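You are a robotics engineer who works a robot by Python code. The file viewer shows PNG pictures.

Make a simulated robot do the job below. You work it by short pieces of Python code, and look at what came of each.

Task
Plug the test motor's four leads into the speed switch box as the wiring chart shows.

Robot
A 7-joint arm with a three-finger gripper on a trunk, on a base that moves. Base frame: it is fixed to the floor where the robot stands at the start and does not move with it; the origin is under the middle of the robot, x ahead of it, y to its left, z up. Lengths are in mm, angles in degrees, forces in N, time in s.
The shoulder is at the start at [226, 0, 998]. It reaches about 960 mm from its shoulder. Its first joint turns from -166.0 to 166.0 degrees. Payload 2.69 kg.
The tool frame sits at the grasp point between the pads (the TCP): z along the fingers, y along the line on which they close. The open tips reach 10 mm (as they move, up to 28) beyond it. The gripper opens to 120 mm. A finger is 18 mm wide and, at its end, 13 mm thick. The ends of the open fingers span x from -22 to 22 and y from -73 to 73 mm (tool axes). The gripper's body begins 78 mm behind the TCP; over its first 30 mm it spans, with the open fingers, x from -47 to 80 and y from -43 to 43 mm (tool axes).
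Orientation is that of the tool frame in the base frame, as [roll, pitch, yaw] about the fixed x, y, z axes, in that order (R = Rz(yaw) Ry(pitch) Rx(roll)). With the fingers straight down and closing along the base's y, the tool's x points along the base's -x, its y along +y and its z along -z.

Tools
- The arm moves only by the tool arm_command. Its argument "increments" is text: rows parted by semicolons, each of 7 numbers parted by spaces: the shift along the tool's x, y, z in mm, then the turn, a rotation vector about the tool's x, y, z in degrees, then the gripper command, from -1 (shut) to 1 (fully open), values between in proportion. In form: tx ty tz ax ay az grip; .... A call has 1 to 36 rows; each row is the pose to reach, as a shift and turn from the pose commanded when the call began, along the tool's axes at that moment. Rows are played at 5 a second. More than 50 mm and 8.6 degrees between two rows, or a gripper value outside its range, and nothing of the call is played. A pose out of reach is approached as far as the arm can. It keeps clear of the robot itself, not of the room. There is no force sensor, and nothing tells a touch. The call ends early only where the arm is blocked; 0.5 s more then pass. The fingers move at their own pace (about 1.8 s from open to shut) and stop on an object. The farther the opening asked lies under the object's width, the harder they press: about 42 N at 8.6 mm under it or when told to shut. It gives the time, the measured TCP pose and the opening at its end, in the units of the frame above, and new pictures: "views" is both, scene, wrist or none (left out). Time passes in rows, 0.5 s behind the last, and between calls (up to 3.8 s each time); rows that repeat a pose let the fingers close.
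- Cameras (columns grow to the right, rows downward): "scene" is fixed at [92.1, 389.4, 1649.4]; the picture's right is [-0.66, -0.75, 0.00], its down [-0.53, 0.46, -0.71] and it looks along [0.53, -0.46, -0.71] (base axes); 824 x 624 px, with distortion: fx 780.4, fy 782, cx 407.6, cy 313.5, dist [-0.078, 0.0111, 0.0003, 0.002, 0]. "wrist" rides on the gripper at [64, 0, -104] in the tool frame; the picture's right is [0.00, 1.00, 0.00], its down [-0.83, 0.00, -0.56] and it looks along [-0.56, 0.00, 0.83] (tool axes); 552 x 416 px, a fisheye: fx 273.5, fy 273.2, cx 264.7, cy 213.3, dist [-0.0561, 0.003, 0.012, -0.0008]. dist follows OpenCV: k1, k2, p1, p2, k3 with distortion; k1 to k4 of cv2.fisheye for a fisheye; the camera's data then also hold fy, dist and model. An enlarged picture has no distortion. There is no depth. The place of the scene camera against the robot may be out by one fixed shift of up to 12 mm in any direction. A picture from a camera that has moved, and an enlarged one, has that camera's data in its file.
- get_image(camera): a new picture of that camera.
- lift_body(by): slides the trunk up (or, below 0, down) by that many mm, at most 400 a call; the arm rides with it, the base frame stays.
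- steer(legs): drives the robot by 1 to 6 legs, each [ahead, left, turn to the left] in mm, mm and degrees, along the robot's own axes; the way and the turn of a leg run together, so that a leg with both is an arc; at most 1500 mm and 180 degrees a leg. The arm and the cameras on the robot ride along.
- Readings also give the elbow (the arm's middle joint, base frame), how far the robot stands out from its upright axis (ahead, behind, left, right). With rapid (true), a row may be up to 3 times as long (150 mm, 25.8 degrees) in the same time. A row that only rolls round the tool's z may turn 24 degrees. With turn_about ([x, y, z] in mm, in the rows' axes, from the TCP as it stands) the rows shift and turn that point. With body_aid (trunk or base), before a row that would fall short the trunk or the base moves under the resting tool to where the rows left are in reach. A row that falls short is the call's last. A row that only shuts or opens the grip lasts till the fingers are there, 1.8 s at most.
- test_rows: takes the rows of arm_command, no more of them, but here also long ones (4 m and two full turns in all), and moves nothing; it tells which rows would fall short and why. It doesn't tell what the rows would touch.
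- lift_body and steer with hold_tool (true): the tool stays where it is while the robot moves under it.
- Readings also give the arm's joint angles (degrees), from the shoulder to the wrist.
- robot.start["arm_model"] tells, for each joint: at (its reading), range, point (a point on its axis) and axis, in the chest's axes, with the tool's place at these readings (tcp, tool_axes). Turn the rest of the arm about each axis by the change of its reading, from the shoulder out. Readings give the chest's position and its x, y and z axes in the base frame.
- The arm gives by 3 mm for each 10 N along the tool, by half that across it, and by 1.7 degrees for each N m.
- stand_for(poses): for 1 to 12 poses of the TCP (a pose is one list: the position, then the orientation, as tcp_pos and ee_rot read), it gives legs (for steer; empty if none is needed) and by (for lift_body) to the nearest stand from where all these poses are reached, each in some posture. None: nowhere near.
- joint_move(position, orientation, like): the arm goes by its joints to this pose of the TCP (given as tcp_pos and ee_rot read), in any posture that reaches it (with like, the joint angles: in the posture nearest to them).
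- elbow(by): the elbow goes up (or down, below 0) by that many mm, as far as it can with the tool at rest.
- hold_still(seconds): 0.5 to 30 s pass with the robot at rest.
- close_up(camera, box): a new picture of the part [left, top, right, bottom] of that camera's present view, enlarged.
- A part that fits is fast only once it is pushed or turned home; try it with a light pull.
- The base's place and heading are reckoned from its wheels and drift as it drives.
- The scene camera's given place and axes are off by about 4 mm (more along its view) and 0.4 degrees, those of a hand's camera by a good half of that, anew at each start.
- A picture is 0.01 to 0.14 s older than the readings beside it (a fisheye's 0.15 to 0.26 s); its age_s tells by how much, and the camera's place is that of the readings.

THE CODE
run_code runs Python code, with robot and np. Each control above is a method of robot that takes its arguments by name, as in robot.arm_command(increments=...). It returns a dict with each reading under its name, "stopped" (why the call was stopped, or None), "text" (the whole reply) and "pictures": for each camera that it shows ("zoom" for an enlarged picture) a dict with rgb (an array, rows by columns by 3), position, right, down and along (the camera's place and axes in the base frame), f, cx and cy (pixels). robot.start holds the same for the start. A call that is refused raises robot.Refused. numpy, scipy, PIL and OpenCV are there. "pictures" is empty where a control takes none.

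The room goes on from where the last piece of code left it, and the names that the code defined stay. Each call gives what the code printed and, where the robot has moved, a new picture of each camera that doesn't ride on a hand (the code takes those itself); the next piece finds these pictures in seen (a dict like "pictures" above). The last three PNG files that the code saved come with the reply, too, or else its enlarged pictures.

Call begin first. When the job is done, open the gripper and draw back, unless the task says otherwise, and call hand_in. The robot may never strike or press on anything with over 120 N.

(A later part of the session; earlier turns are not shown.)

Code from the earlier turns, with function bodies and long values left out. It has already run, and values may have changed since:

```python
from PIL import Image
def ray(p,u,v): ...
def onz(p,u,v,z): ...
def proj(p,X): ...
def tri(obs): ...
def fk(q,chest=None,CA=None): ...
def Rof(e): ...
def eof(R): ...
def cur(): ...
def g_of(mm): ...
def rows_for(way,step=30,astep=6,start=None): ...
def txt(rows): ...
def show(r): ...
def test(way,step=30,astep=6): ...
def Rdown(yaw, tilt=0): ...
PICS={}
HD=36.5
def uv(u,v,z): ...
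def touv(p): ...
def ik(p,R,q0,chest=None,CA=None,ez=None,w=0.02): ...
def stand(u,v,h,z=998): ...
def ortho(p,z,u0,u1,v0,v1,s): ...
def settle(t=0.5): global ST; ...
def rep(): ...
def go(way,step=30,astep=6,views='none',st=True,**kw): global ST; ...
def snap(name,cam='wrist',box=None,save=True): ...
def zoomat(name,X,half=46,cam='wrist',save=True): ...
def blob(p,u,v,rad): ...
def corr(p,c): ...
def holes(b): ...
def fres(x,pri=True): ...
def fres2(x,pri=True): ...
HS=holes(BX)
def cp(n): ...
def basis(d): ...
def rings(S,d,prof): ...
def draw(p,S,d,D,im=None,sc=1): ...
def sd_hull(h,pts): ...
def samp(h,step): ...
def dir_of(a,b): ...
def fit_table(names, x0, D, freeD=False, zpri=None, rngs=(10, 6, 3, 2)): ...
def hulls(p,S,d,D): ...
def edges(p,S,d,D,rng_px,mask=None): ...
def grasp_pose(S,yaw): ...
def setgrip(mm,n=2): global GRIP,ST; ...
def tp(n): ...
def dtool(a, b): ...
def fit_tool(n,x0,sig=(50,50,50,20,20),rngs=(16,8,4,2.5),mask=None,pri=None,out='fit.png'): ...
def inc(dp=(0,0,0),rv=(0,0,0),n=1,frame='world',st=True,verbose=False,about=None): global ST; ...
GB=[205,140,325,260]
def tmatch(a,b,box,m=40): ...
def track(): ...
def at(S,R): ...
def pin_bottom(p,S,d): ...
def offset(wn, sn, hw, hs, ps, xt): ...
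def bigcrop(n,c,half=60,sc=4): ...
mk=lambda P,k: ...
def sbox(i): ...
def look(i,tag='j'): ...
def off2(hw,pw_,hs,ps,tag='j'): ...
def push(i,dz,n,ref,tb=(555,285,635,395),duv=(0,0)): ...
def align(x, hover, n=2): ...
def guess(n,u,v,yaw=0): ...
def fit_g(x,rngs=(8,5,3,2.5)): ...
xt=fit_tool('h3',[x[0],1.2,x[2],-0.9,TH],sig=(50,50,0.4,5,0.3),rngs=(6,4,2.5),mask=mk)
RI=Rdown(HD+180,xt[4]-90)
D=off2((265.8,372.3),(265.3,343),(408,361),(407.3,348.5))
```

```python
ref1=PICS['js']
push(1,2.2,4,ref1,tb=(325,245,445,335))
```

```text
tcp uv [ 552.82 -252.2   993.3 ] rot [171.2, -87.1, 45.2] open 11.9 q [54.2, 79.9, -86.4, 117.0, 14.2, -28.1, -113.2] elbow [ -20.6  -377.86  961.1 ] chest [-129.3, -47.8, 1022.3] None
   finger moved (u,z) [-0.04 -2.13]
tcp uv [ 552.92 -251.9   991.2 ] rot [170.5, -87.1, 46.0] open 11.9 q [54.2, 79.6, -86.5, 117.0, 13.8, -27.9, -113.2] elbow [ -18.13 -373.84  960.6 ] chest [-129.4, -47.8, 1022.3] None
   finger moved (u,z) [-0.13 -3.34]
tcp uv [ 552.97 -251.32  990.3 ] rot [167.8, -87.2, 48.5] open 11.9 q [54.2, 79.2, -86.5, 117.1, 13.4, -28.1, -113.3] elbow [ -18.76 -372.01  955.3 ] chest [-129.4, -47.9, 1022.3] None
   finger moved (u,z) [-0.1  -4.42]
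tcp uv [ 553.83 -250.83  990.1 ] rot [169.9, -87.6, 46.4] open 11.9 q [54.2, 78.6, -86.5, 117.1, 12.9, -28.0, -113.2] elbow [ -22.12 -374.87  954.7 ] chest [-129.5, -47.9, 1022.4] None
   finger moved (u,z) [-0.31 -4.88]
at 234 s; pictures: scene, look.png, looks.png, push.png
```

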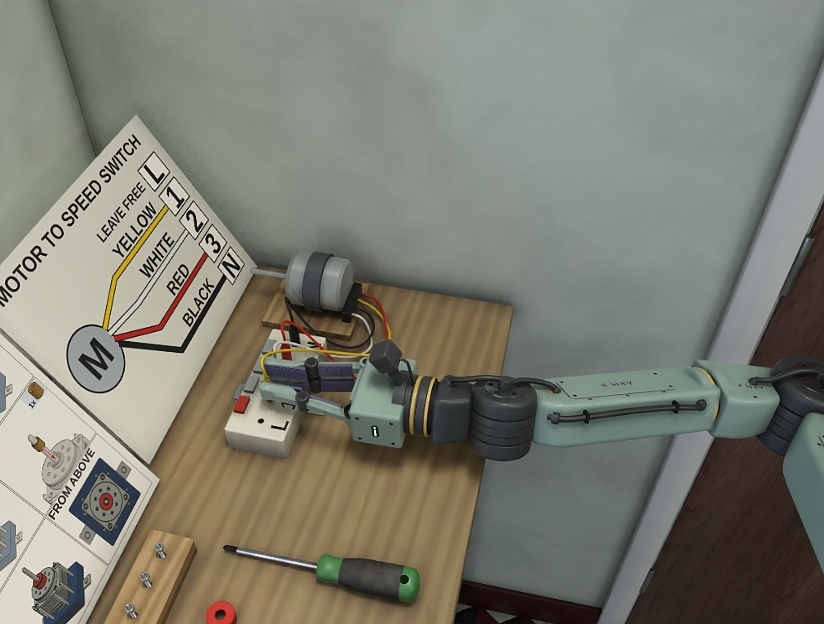

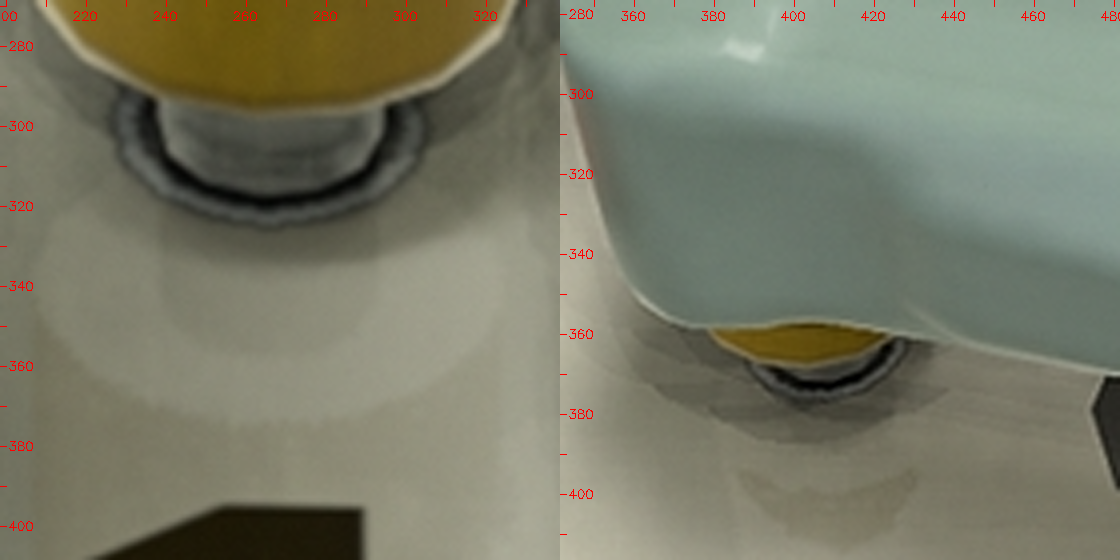

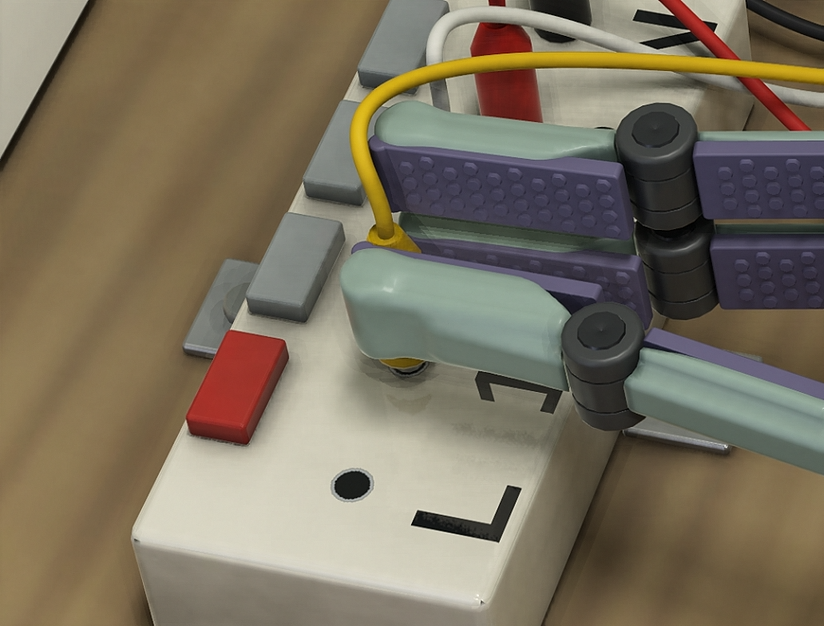

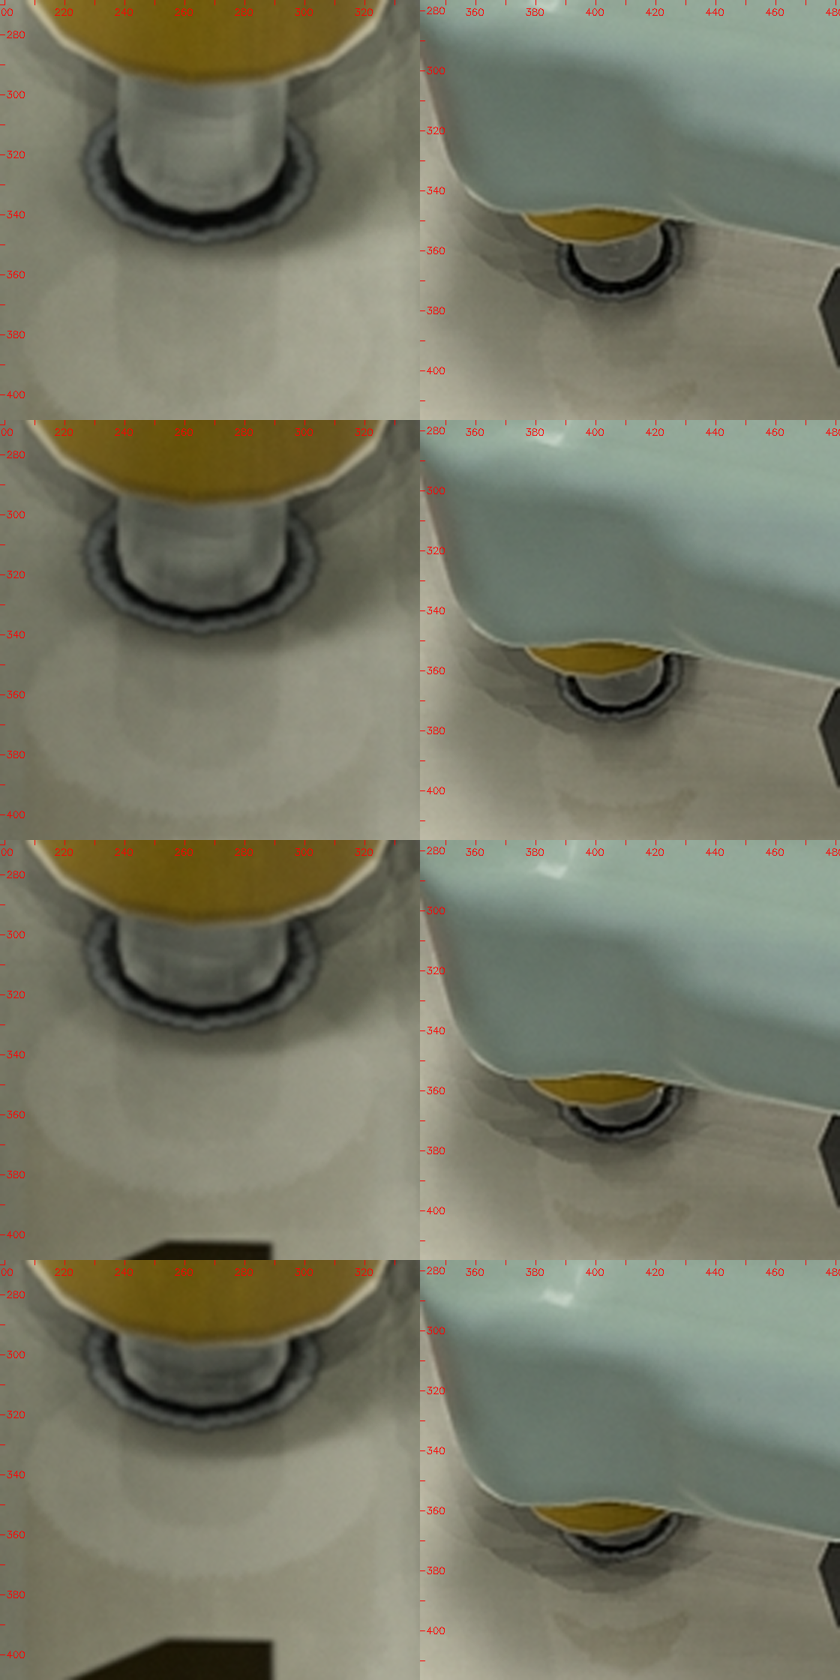

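```python
push(1,2.0,4,ref1,tb=(325,245,445,335))
```

```text
tcp uv [ 551.66 -251.58  989.4 ] rot [167.7, -87.5, 48.4] open 11.9 q [54.2, 78.3, -86.6, 117.0, 12.5, -28.0, -113.3] elbow [ -19.4  -372.53  949.8 ] chest [-129.1, -47.6, 1021.8] None
   finger moved (u,z) [-0.35 -5.91]
tcp uv [ 551.72 -251.5   988.9 ] rot [166.6, -87.5, 49.5] open 11.9 q [54.1, 78.3, -86.6, 117.0, 12.4, -28.0, -113.3] elbow [ -21.87 -372.69  952.6 ] chest [-129.3, -47.7, 1021.9] None
   finger moved (u,z) [-0.31 -6.46]
tcp uv [ 552.31 -250.7   984.1 ] rot [168.6, -87.4, 47.6] open 11.9 q [54.2, 77.9, -86.9, 117.0, 12.1, -27.9, -113.4] elbow [ -20.34 -372.46  947.8 ] chest [-129.0, -47.6, 1021.8] None
   finger moved (u,z) [ -0.82 -10.67]
tcp uv [ 552.23 -250.64  984.  ] rot [165.3, -87.7, 50.9] open 11.9 q [54.2, 77.5, -86.9, 117.0, 11.7, -27.8, -113.4] elbow [ -20.94 -371.76  947.5 ] chest [-129.2, -47.6, 1021.9] None
   finger moved (u,z) [ -1.01 -10.85]
at 238 s; pictures: scene, look.png, looks.png, push.png
```

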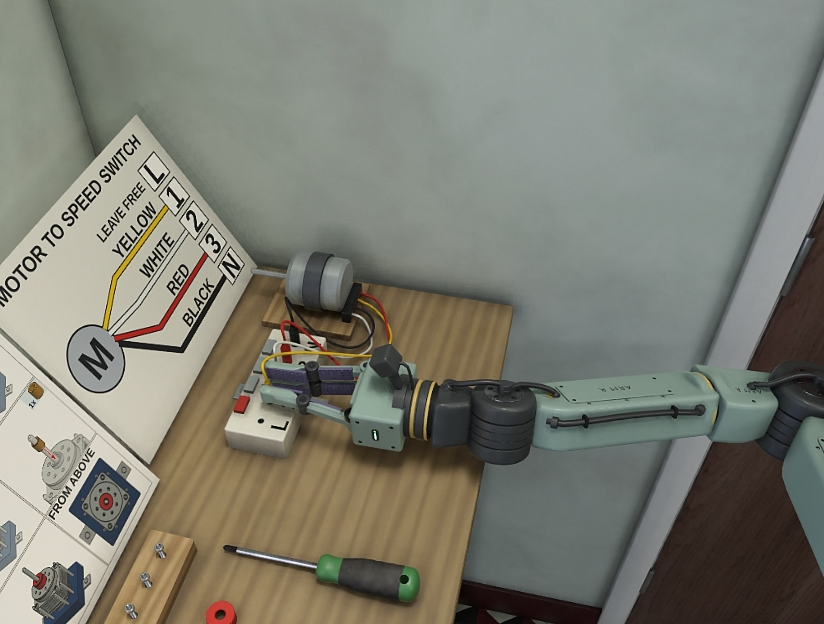

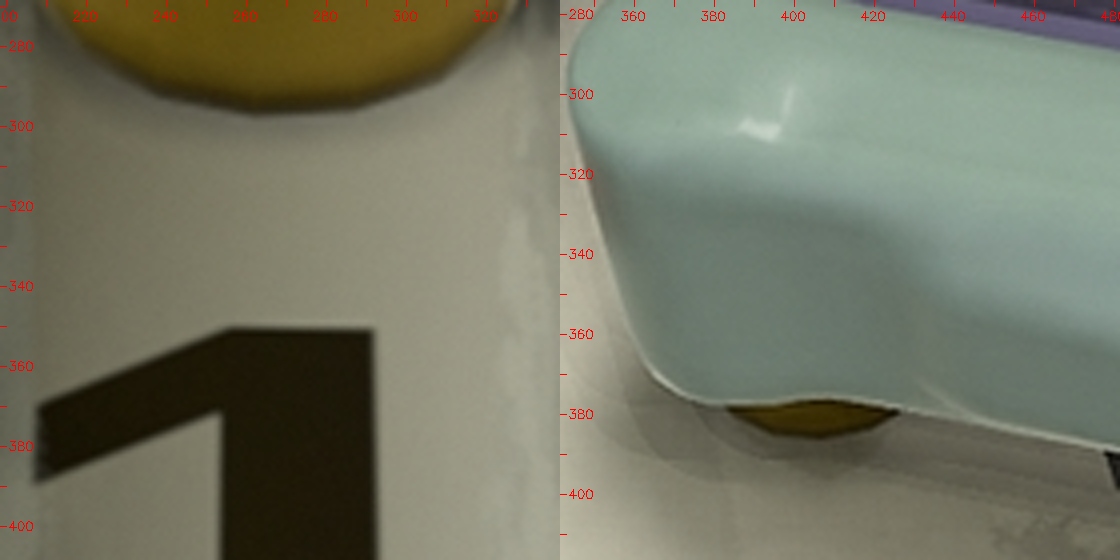

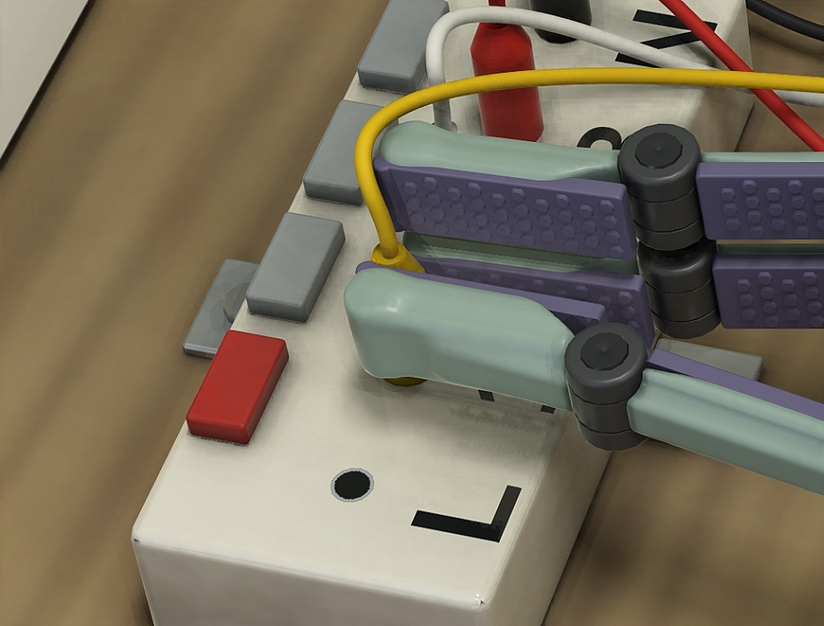

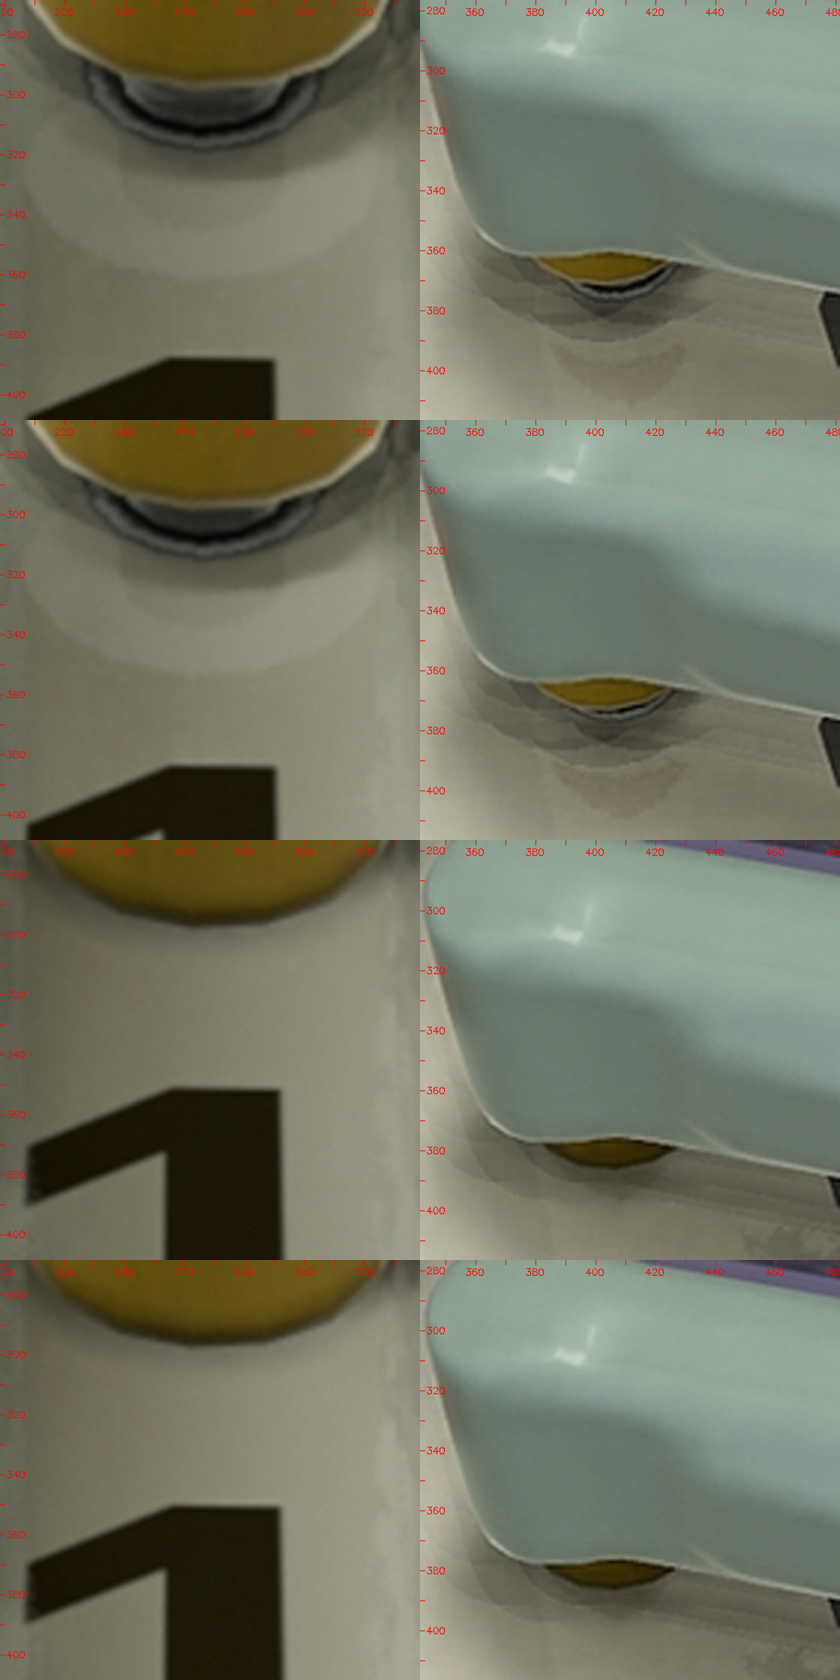

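```python
refH=PICS['js'];refHw=PICS['jw']
push(1,-3.05,2,refH,tb=(325,280,445,365))
push(1,-1.1,1,refH,tb=(325,280,445,365))
print(tmatch(refHw['rgb'],PICS['jw']['rgb'],(215,335,320,420)))
inc(dp=[0,0,-1.3],verbose=True)
setgrip(17,3)
inc(dp=[-20,0.5,2],n=5,verbose=True)
inc(dp=[-8,18,4],n=4,verbose=True)
snap('r1');snap('r1s',cam='scene',box=[230,280,430,430])
```

```text
tcp uv [ 552.39 -250.76  984.1 ] rot [169.1, -87.4, 47.0] open 11.9 q [54.2, 78.1, -86.9, 117.0, 12.2, -28.0, -113.3] elbow [ -21.44 -372.27  949.2 ] chest [-128.9, -47.5, 1021.8] None
   finger moved (u,z) [0.14 0.1 ]
tcp uv [ 552.53 -250.74  984.2 ] rot [171.7, -87.0, 44.8] open 11.9 q [54.2, 78.6, -86.9, 117.0, 12.7, -28.1, -113.2] elbow [ -20.01 -376.06  956.6 ] chest [-128.7, -47.5, 1021.7] None
   finger moved (u,z) [0.3 0.2]
tcp uv [ 552.67 -250.72  984.3 ] rot [172.6, -87.0, 43.6] open 11.9 q [54.2, 78.9, -87.0, 117.0, 13.0, -28.2, -113.1] elbow [ -19.05 -372.91  955.2 ] chest [-128.6, -47.5, 1021.7] None
   finger moved (u,z) [0.4  0.12]
[-0.08  2.53]
tcp uv [ 552.67 -250.72  984.3 ] rot [172.6, -87.0, 43.6] open 11.9 q [54.2, 78.9, -87.0, 117.0, 13.0, -28.2, -113.1] elbow [ -19.05 -372.91  955.2 ] chest [-128.6, -47.5, 1021.7] None
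tcp uv [ 553.29 -250.55  984.5 ] rot [172.6, -86.9, 44.1] open 16.9 q [54.3, 79.1, -87.1, 116.8, 13.3, -27.3, -113.2] elbow [ -21.75 -373.53  958.5 ] chest [-129.5, -47.3, 1019.8] None
tcp uv [ 533.6  -249.42  986.9 ] rot [172.7, -86.9, 44.0] open 16.9 q [57.4, 79.3, -87.5, 120.1, 13.5, -27.6, -113.0] elbow [ -34.8  -378.05  955.3 ] chest [-129.5, -47.3, 1019.8] None
tcp uv [ 525.03 -231.76  990.3 ] rot [172.6, -86.9, 44.3] open 16.9 q [57.4, 78.9, -87.2, 123.4, 12.8, -31.0, -112.3] elbow [ -37.12 -375.47  956.4 ] chest [-129.5, -47.3, 1019.8] None
at 246 s; pictures: scene, push.png, r1.png, r1s.png
```

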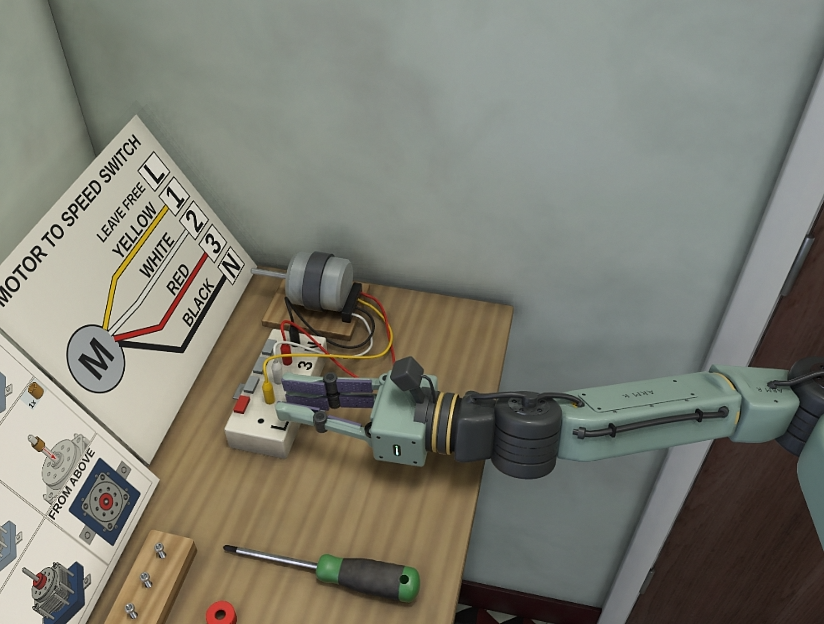

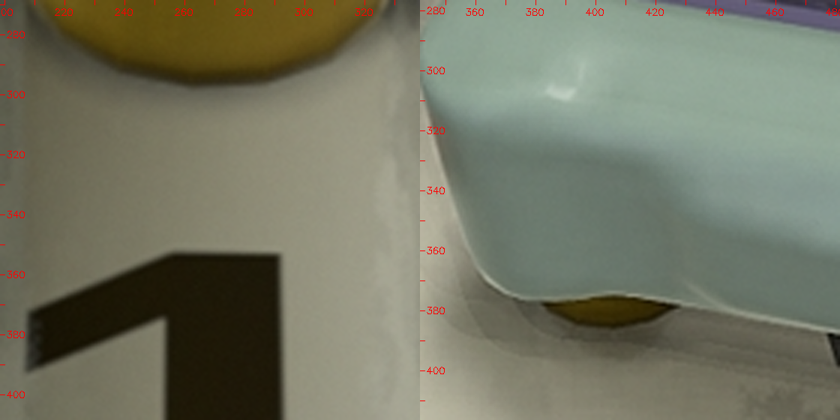

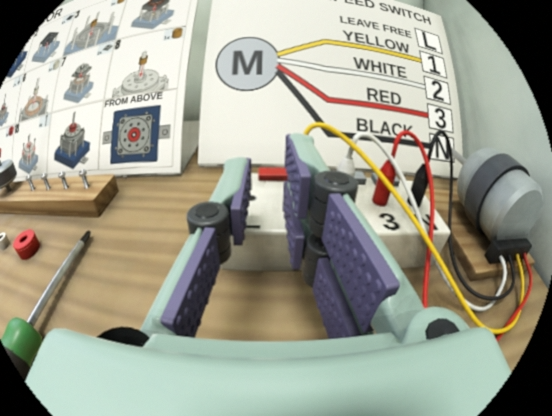

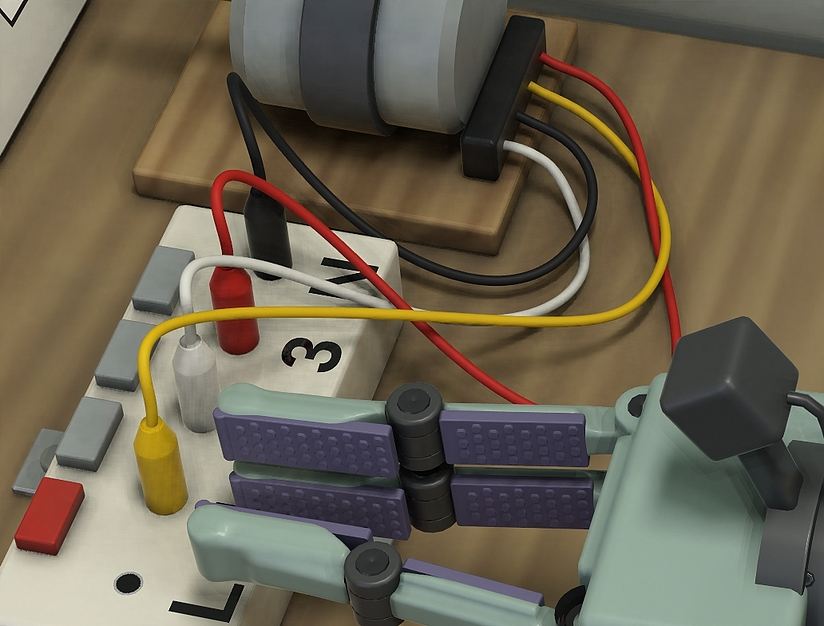

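```python
P,R=cur()
go([(P+uv(-15,8,25),R),(uv(470,-230,1075),R)],step=20)
GRIP=1.0
go([(uv(440,-285,1075),Rdown(HD+180,-85))],step=20)
setgrip(120,3)
zoomat('f1',uv(576,-295,970),70)
go([(uv(380,-200,1100),Rdown(HD+170,-70))],step=25)
settle(3)
snap('f2',cam='scene',box=[215,295,375,445])
snap('f3',cam='scene',box=[200,230,500,520])
```

```text
tcp uv [ 470.16 -227.73 1074.9 ] rot [172.7, -86.9, 44.0] open 16.9 q [65.2, 90.7, -78.6, 131.2, 27.2, -32.2, -110.9] elbow [ -89.82 -378.77 1031.7 ] chest [-130.2, -48.2, 1020.1] None
tcp uv [ 441.64 -287.11 1074.3 ] rot [-178.0, -85.4, 34.3] open 119.6 q [74.5, 96.2, -80.7, 128.5, 33.7, -20.4, -112.7] elbow [-147.37 -367.28 1063.8 ] chest [-130.2, -48.3, 1020.1] None
tcp uv [ 441.64 -287.11 1074.4 ] rot [-178.1, -85.4, 34.4] open 119.6 q [74.5, 96.2, -80.7, 128.5, 33.7, -20.4, -112.7] elbow [-147.37 -367.28 1063.8 ] chest [-130.2, -48.2, 1020.1] None
tcp uv [ 380.64 -200.43 1099.8 ] rot [179.2, -69.8, 27.2] open 119.6 q [77.4, 111.3, -62.5, 141.9, 61.5, -46.4, -109.0] elbow [-154.54 -332.24 1167.7 ] chest [-130.6, -46.9, 1022.1] None
at 256 s; pictures: scene, f1.png, f2.png, f3.png
```

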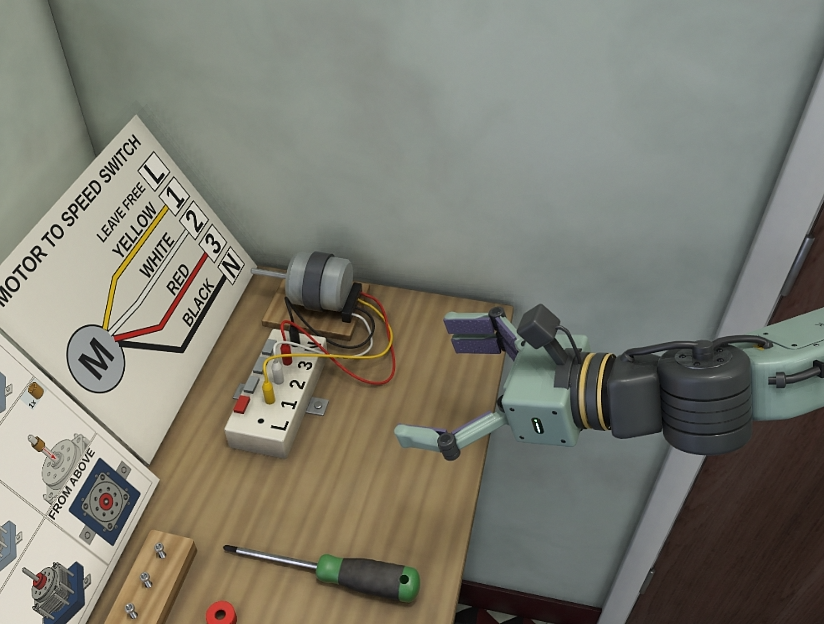

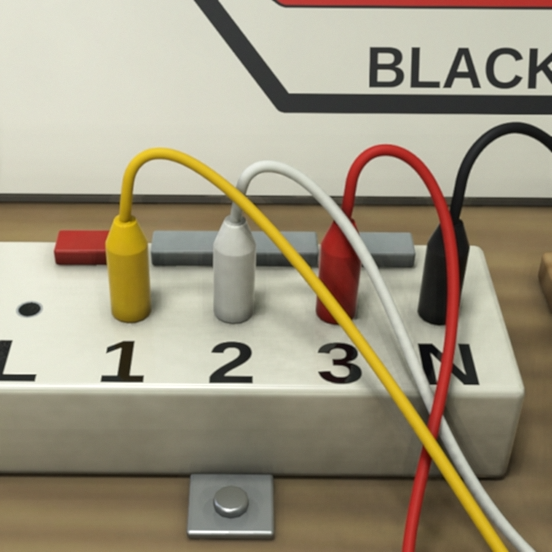

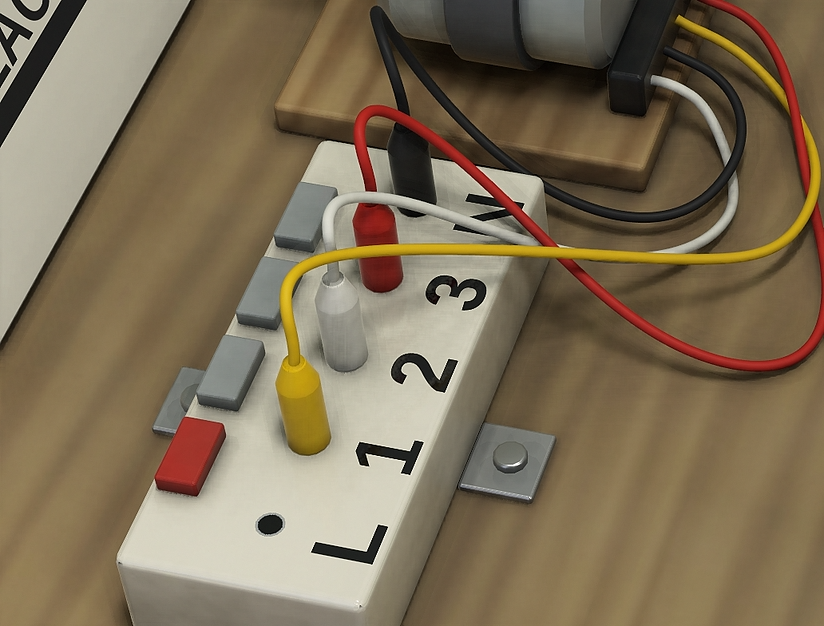

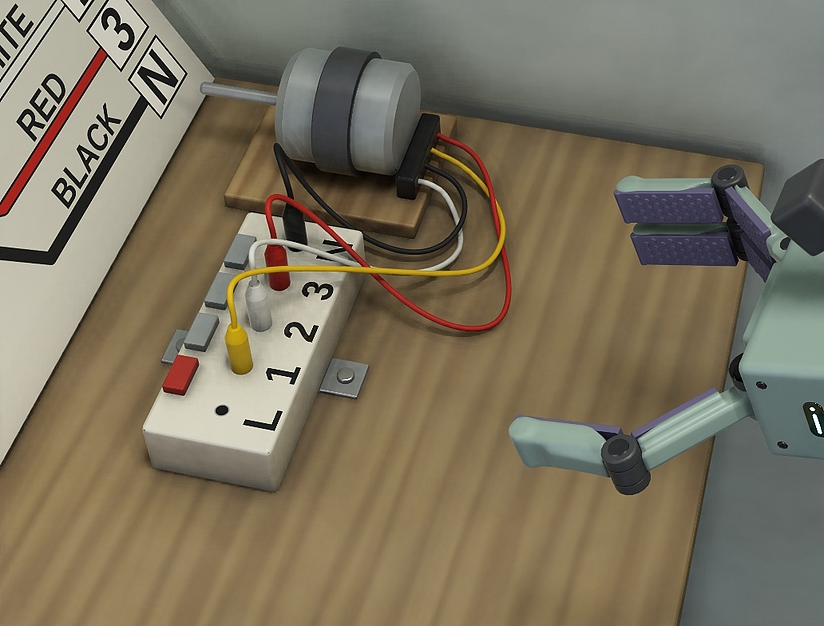

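Request:
hand_in()

```text
Handed in.
```

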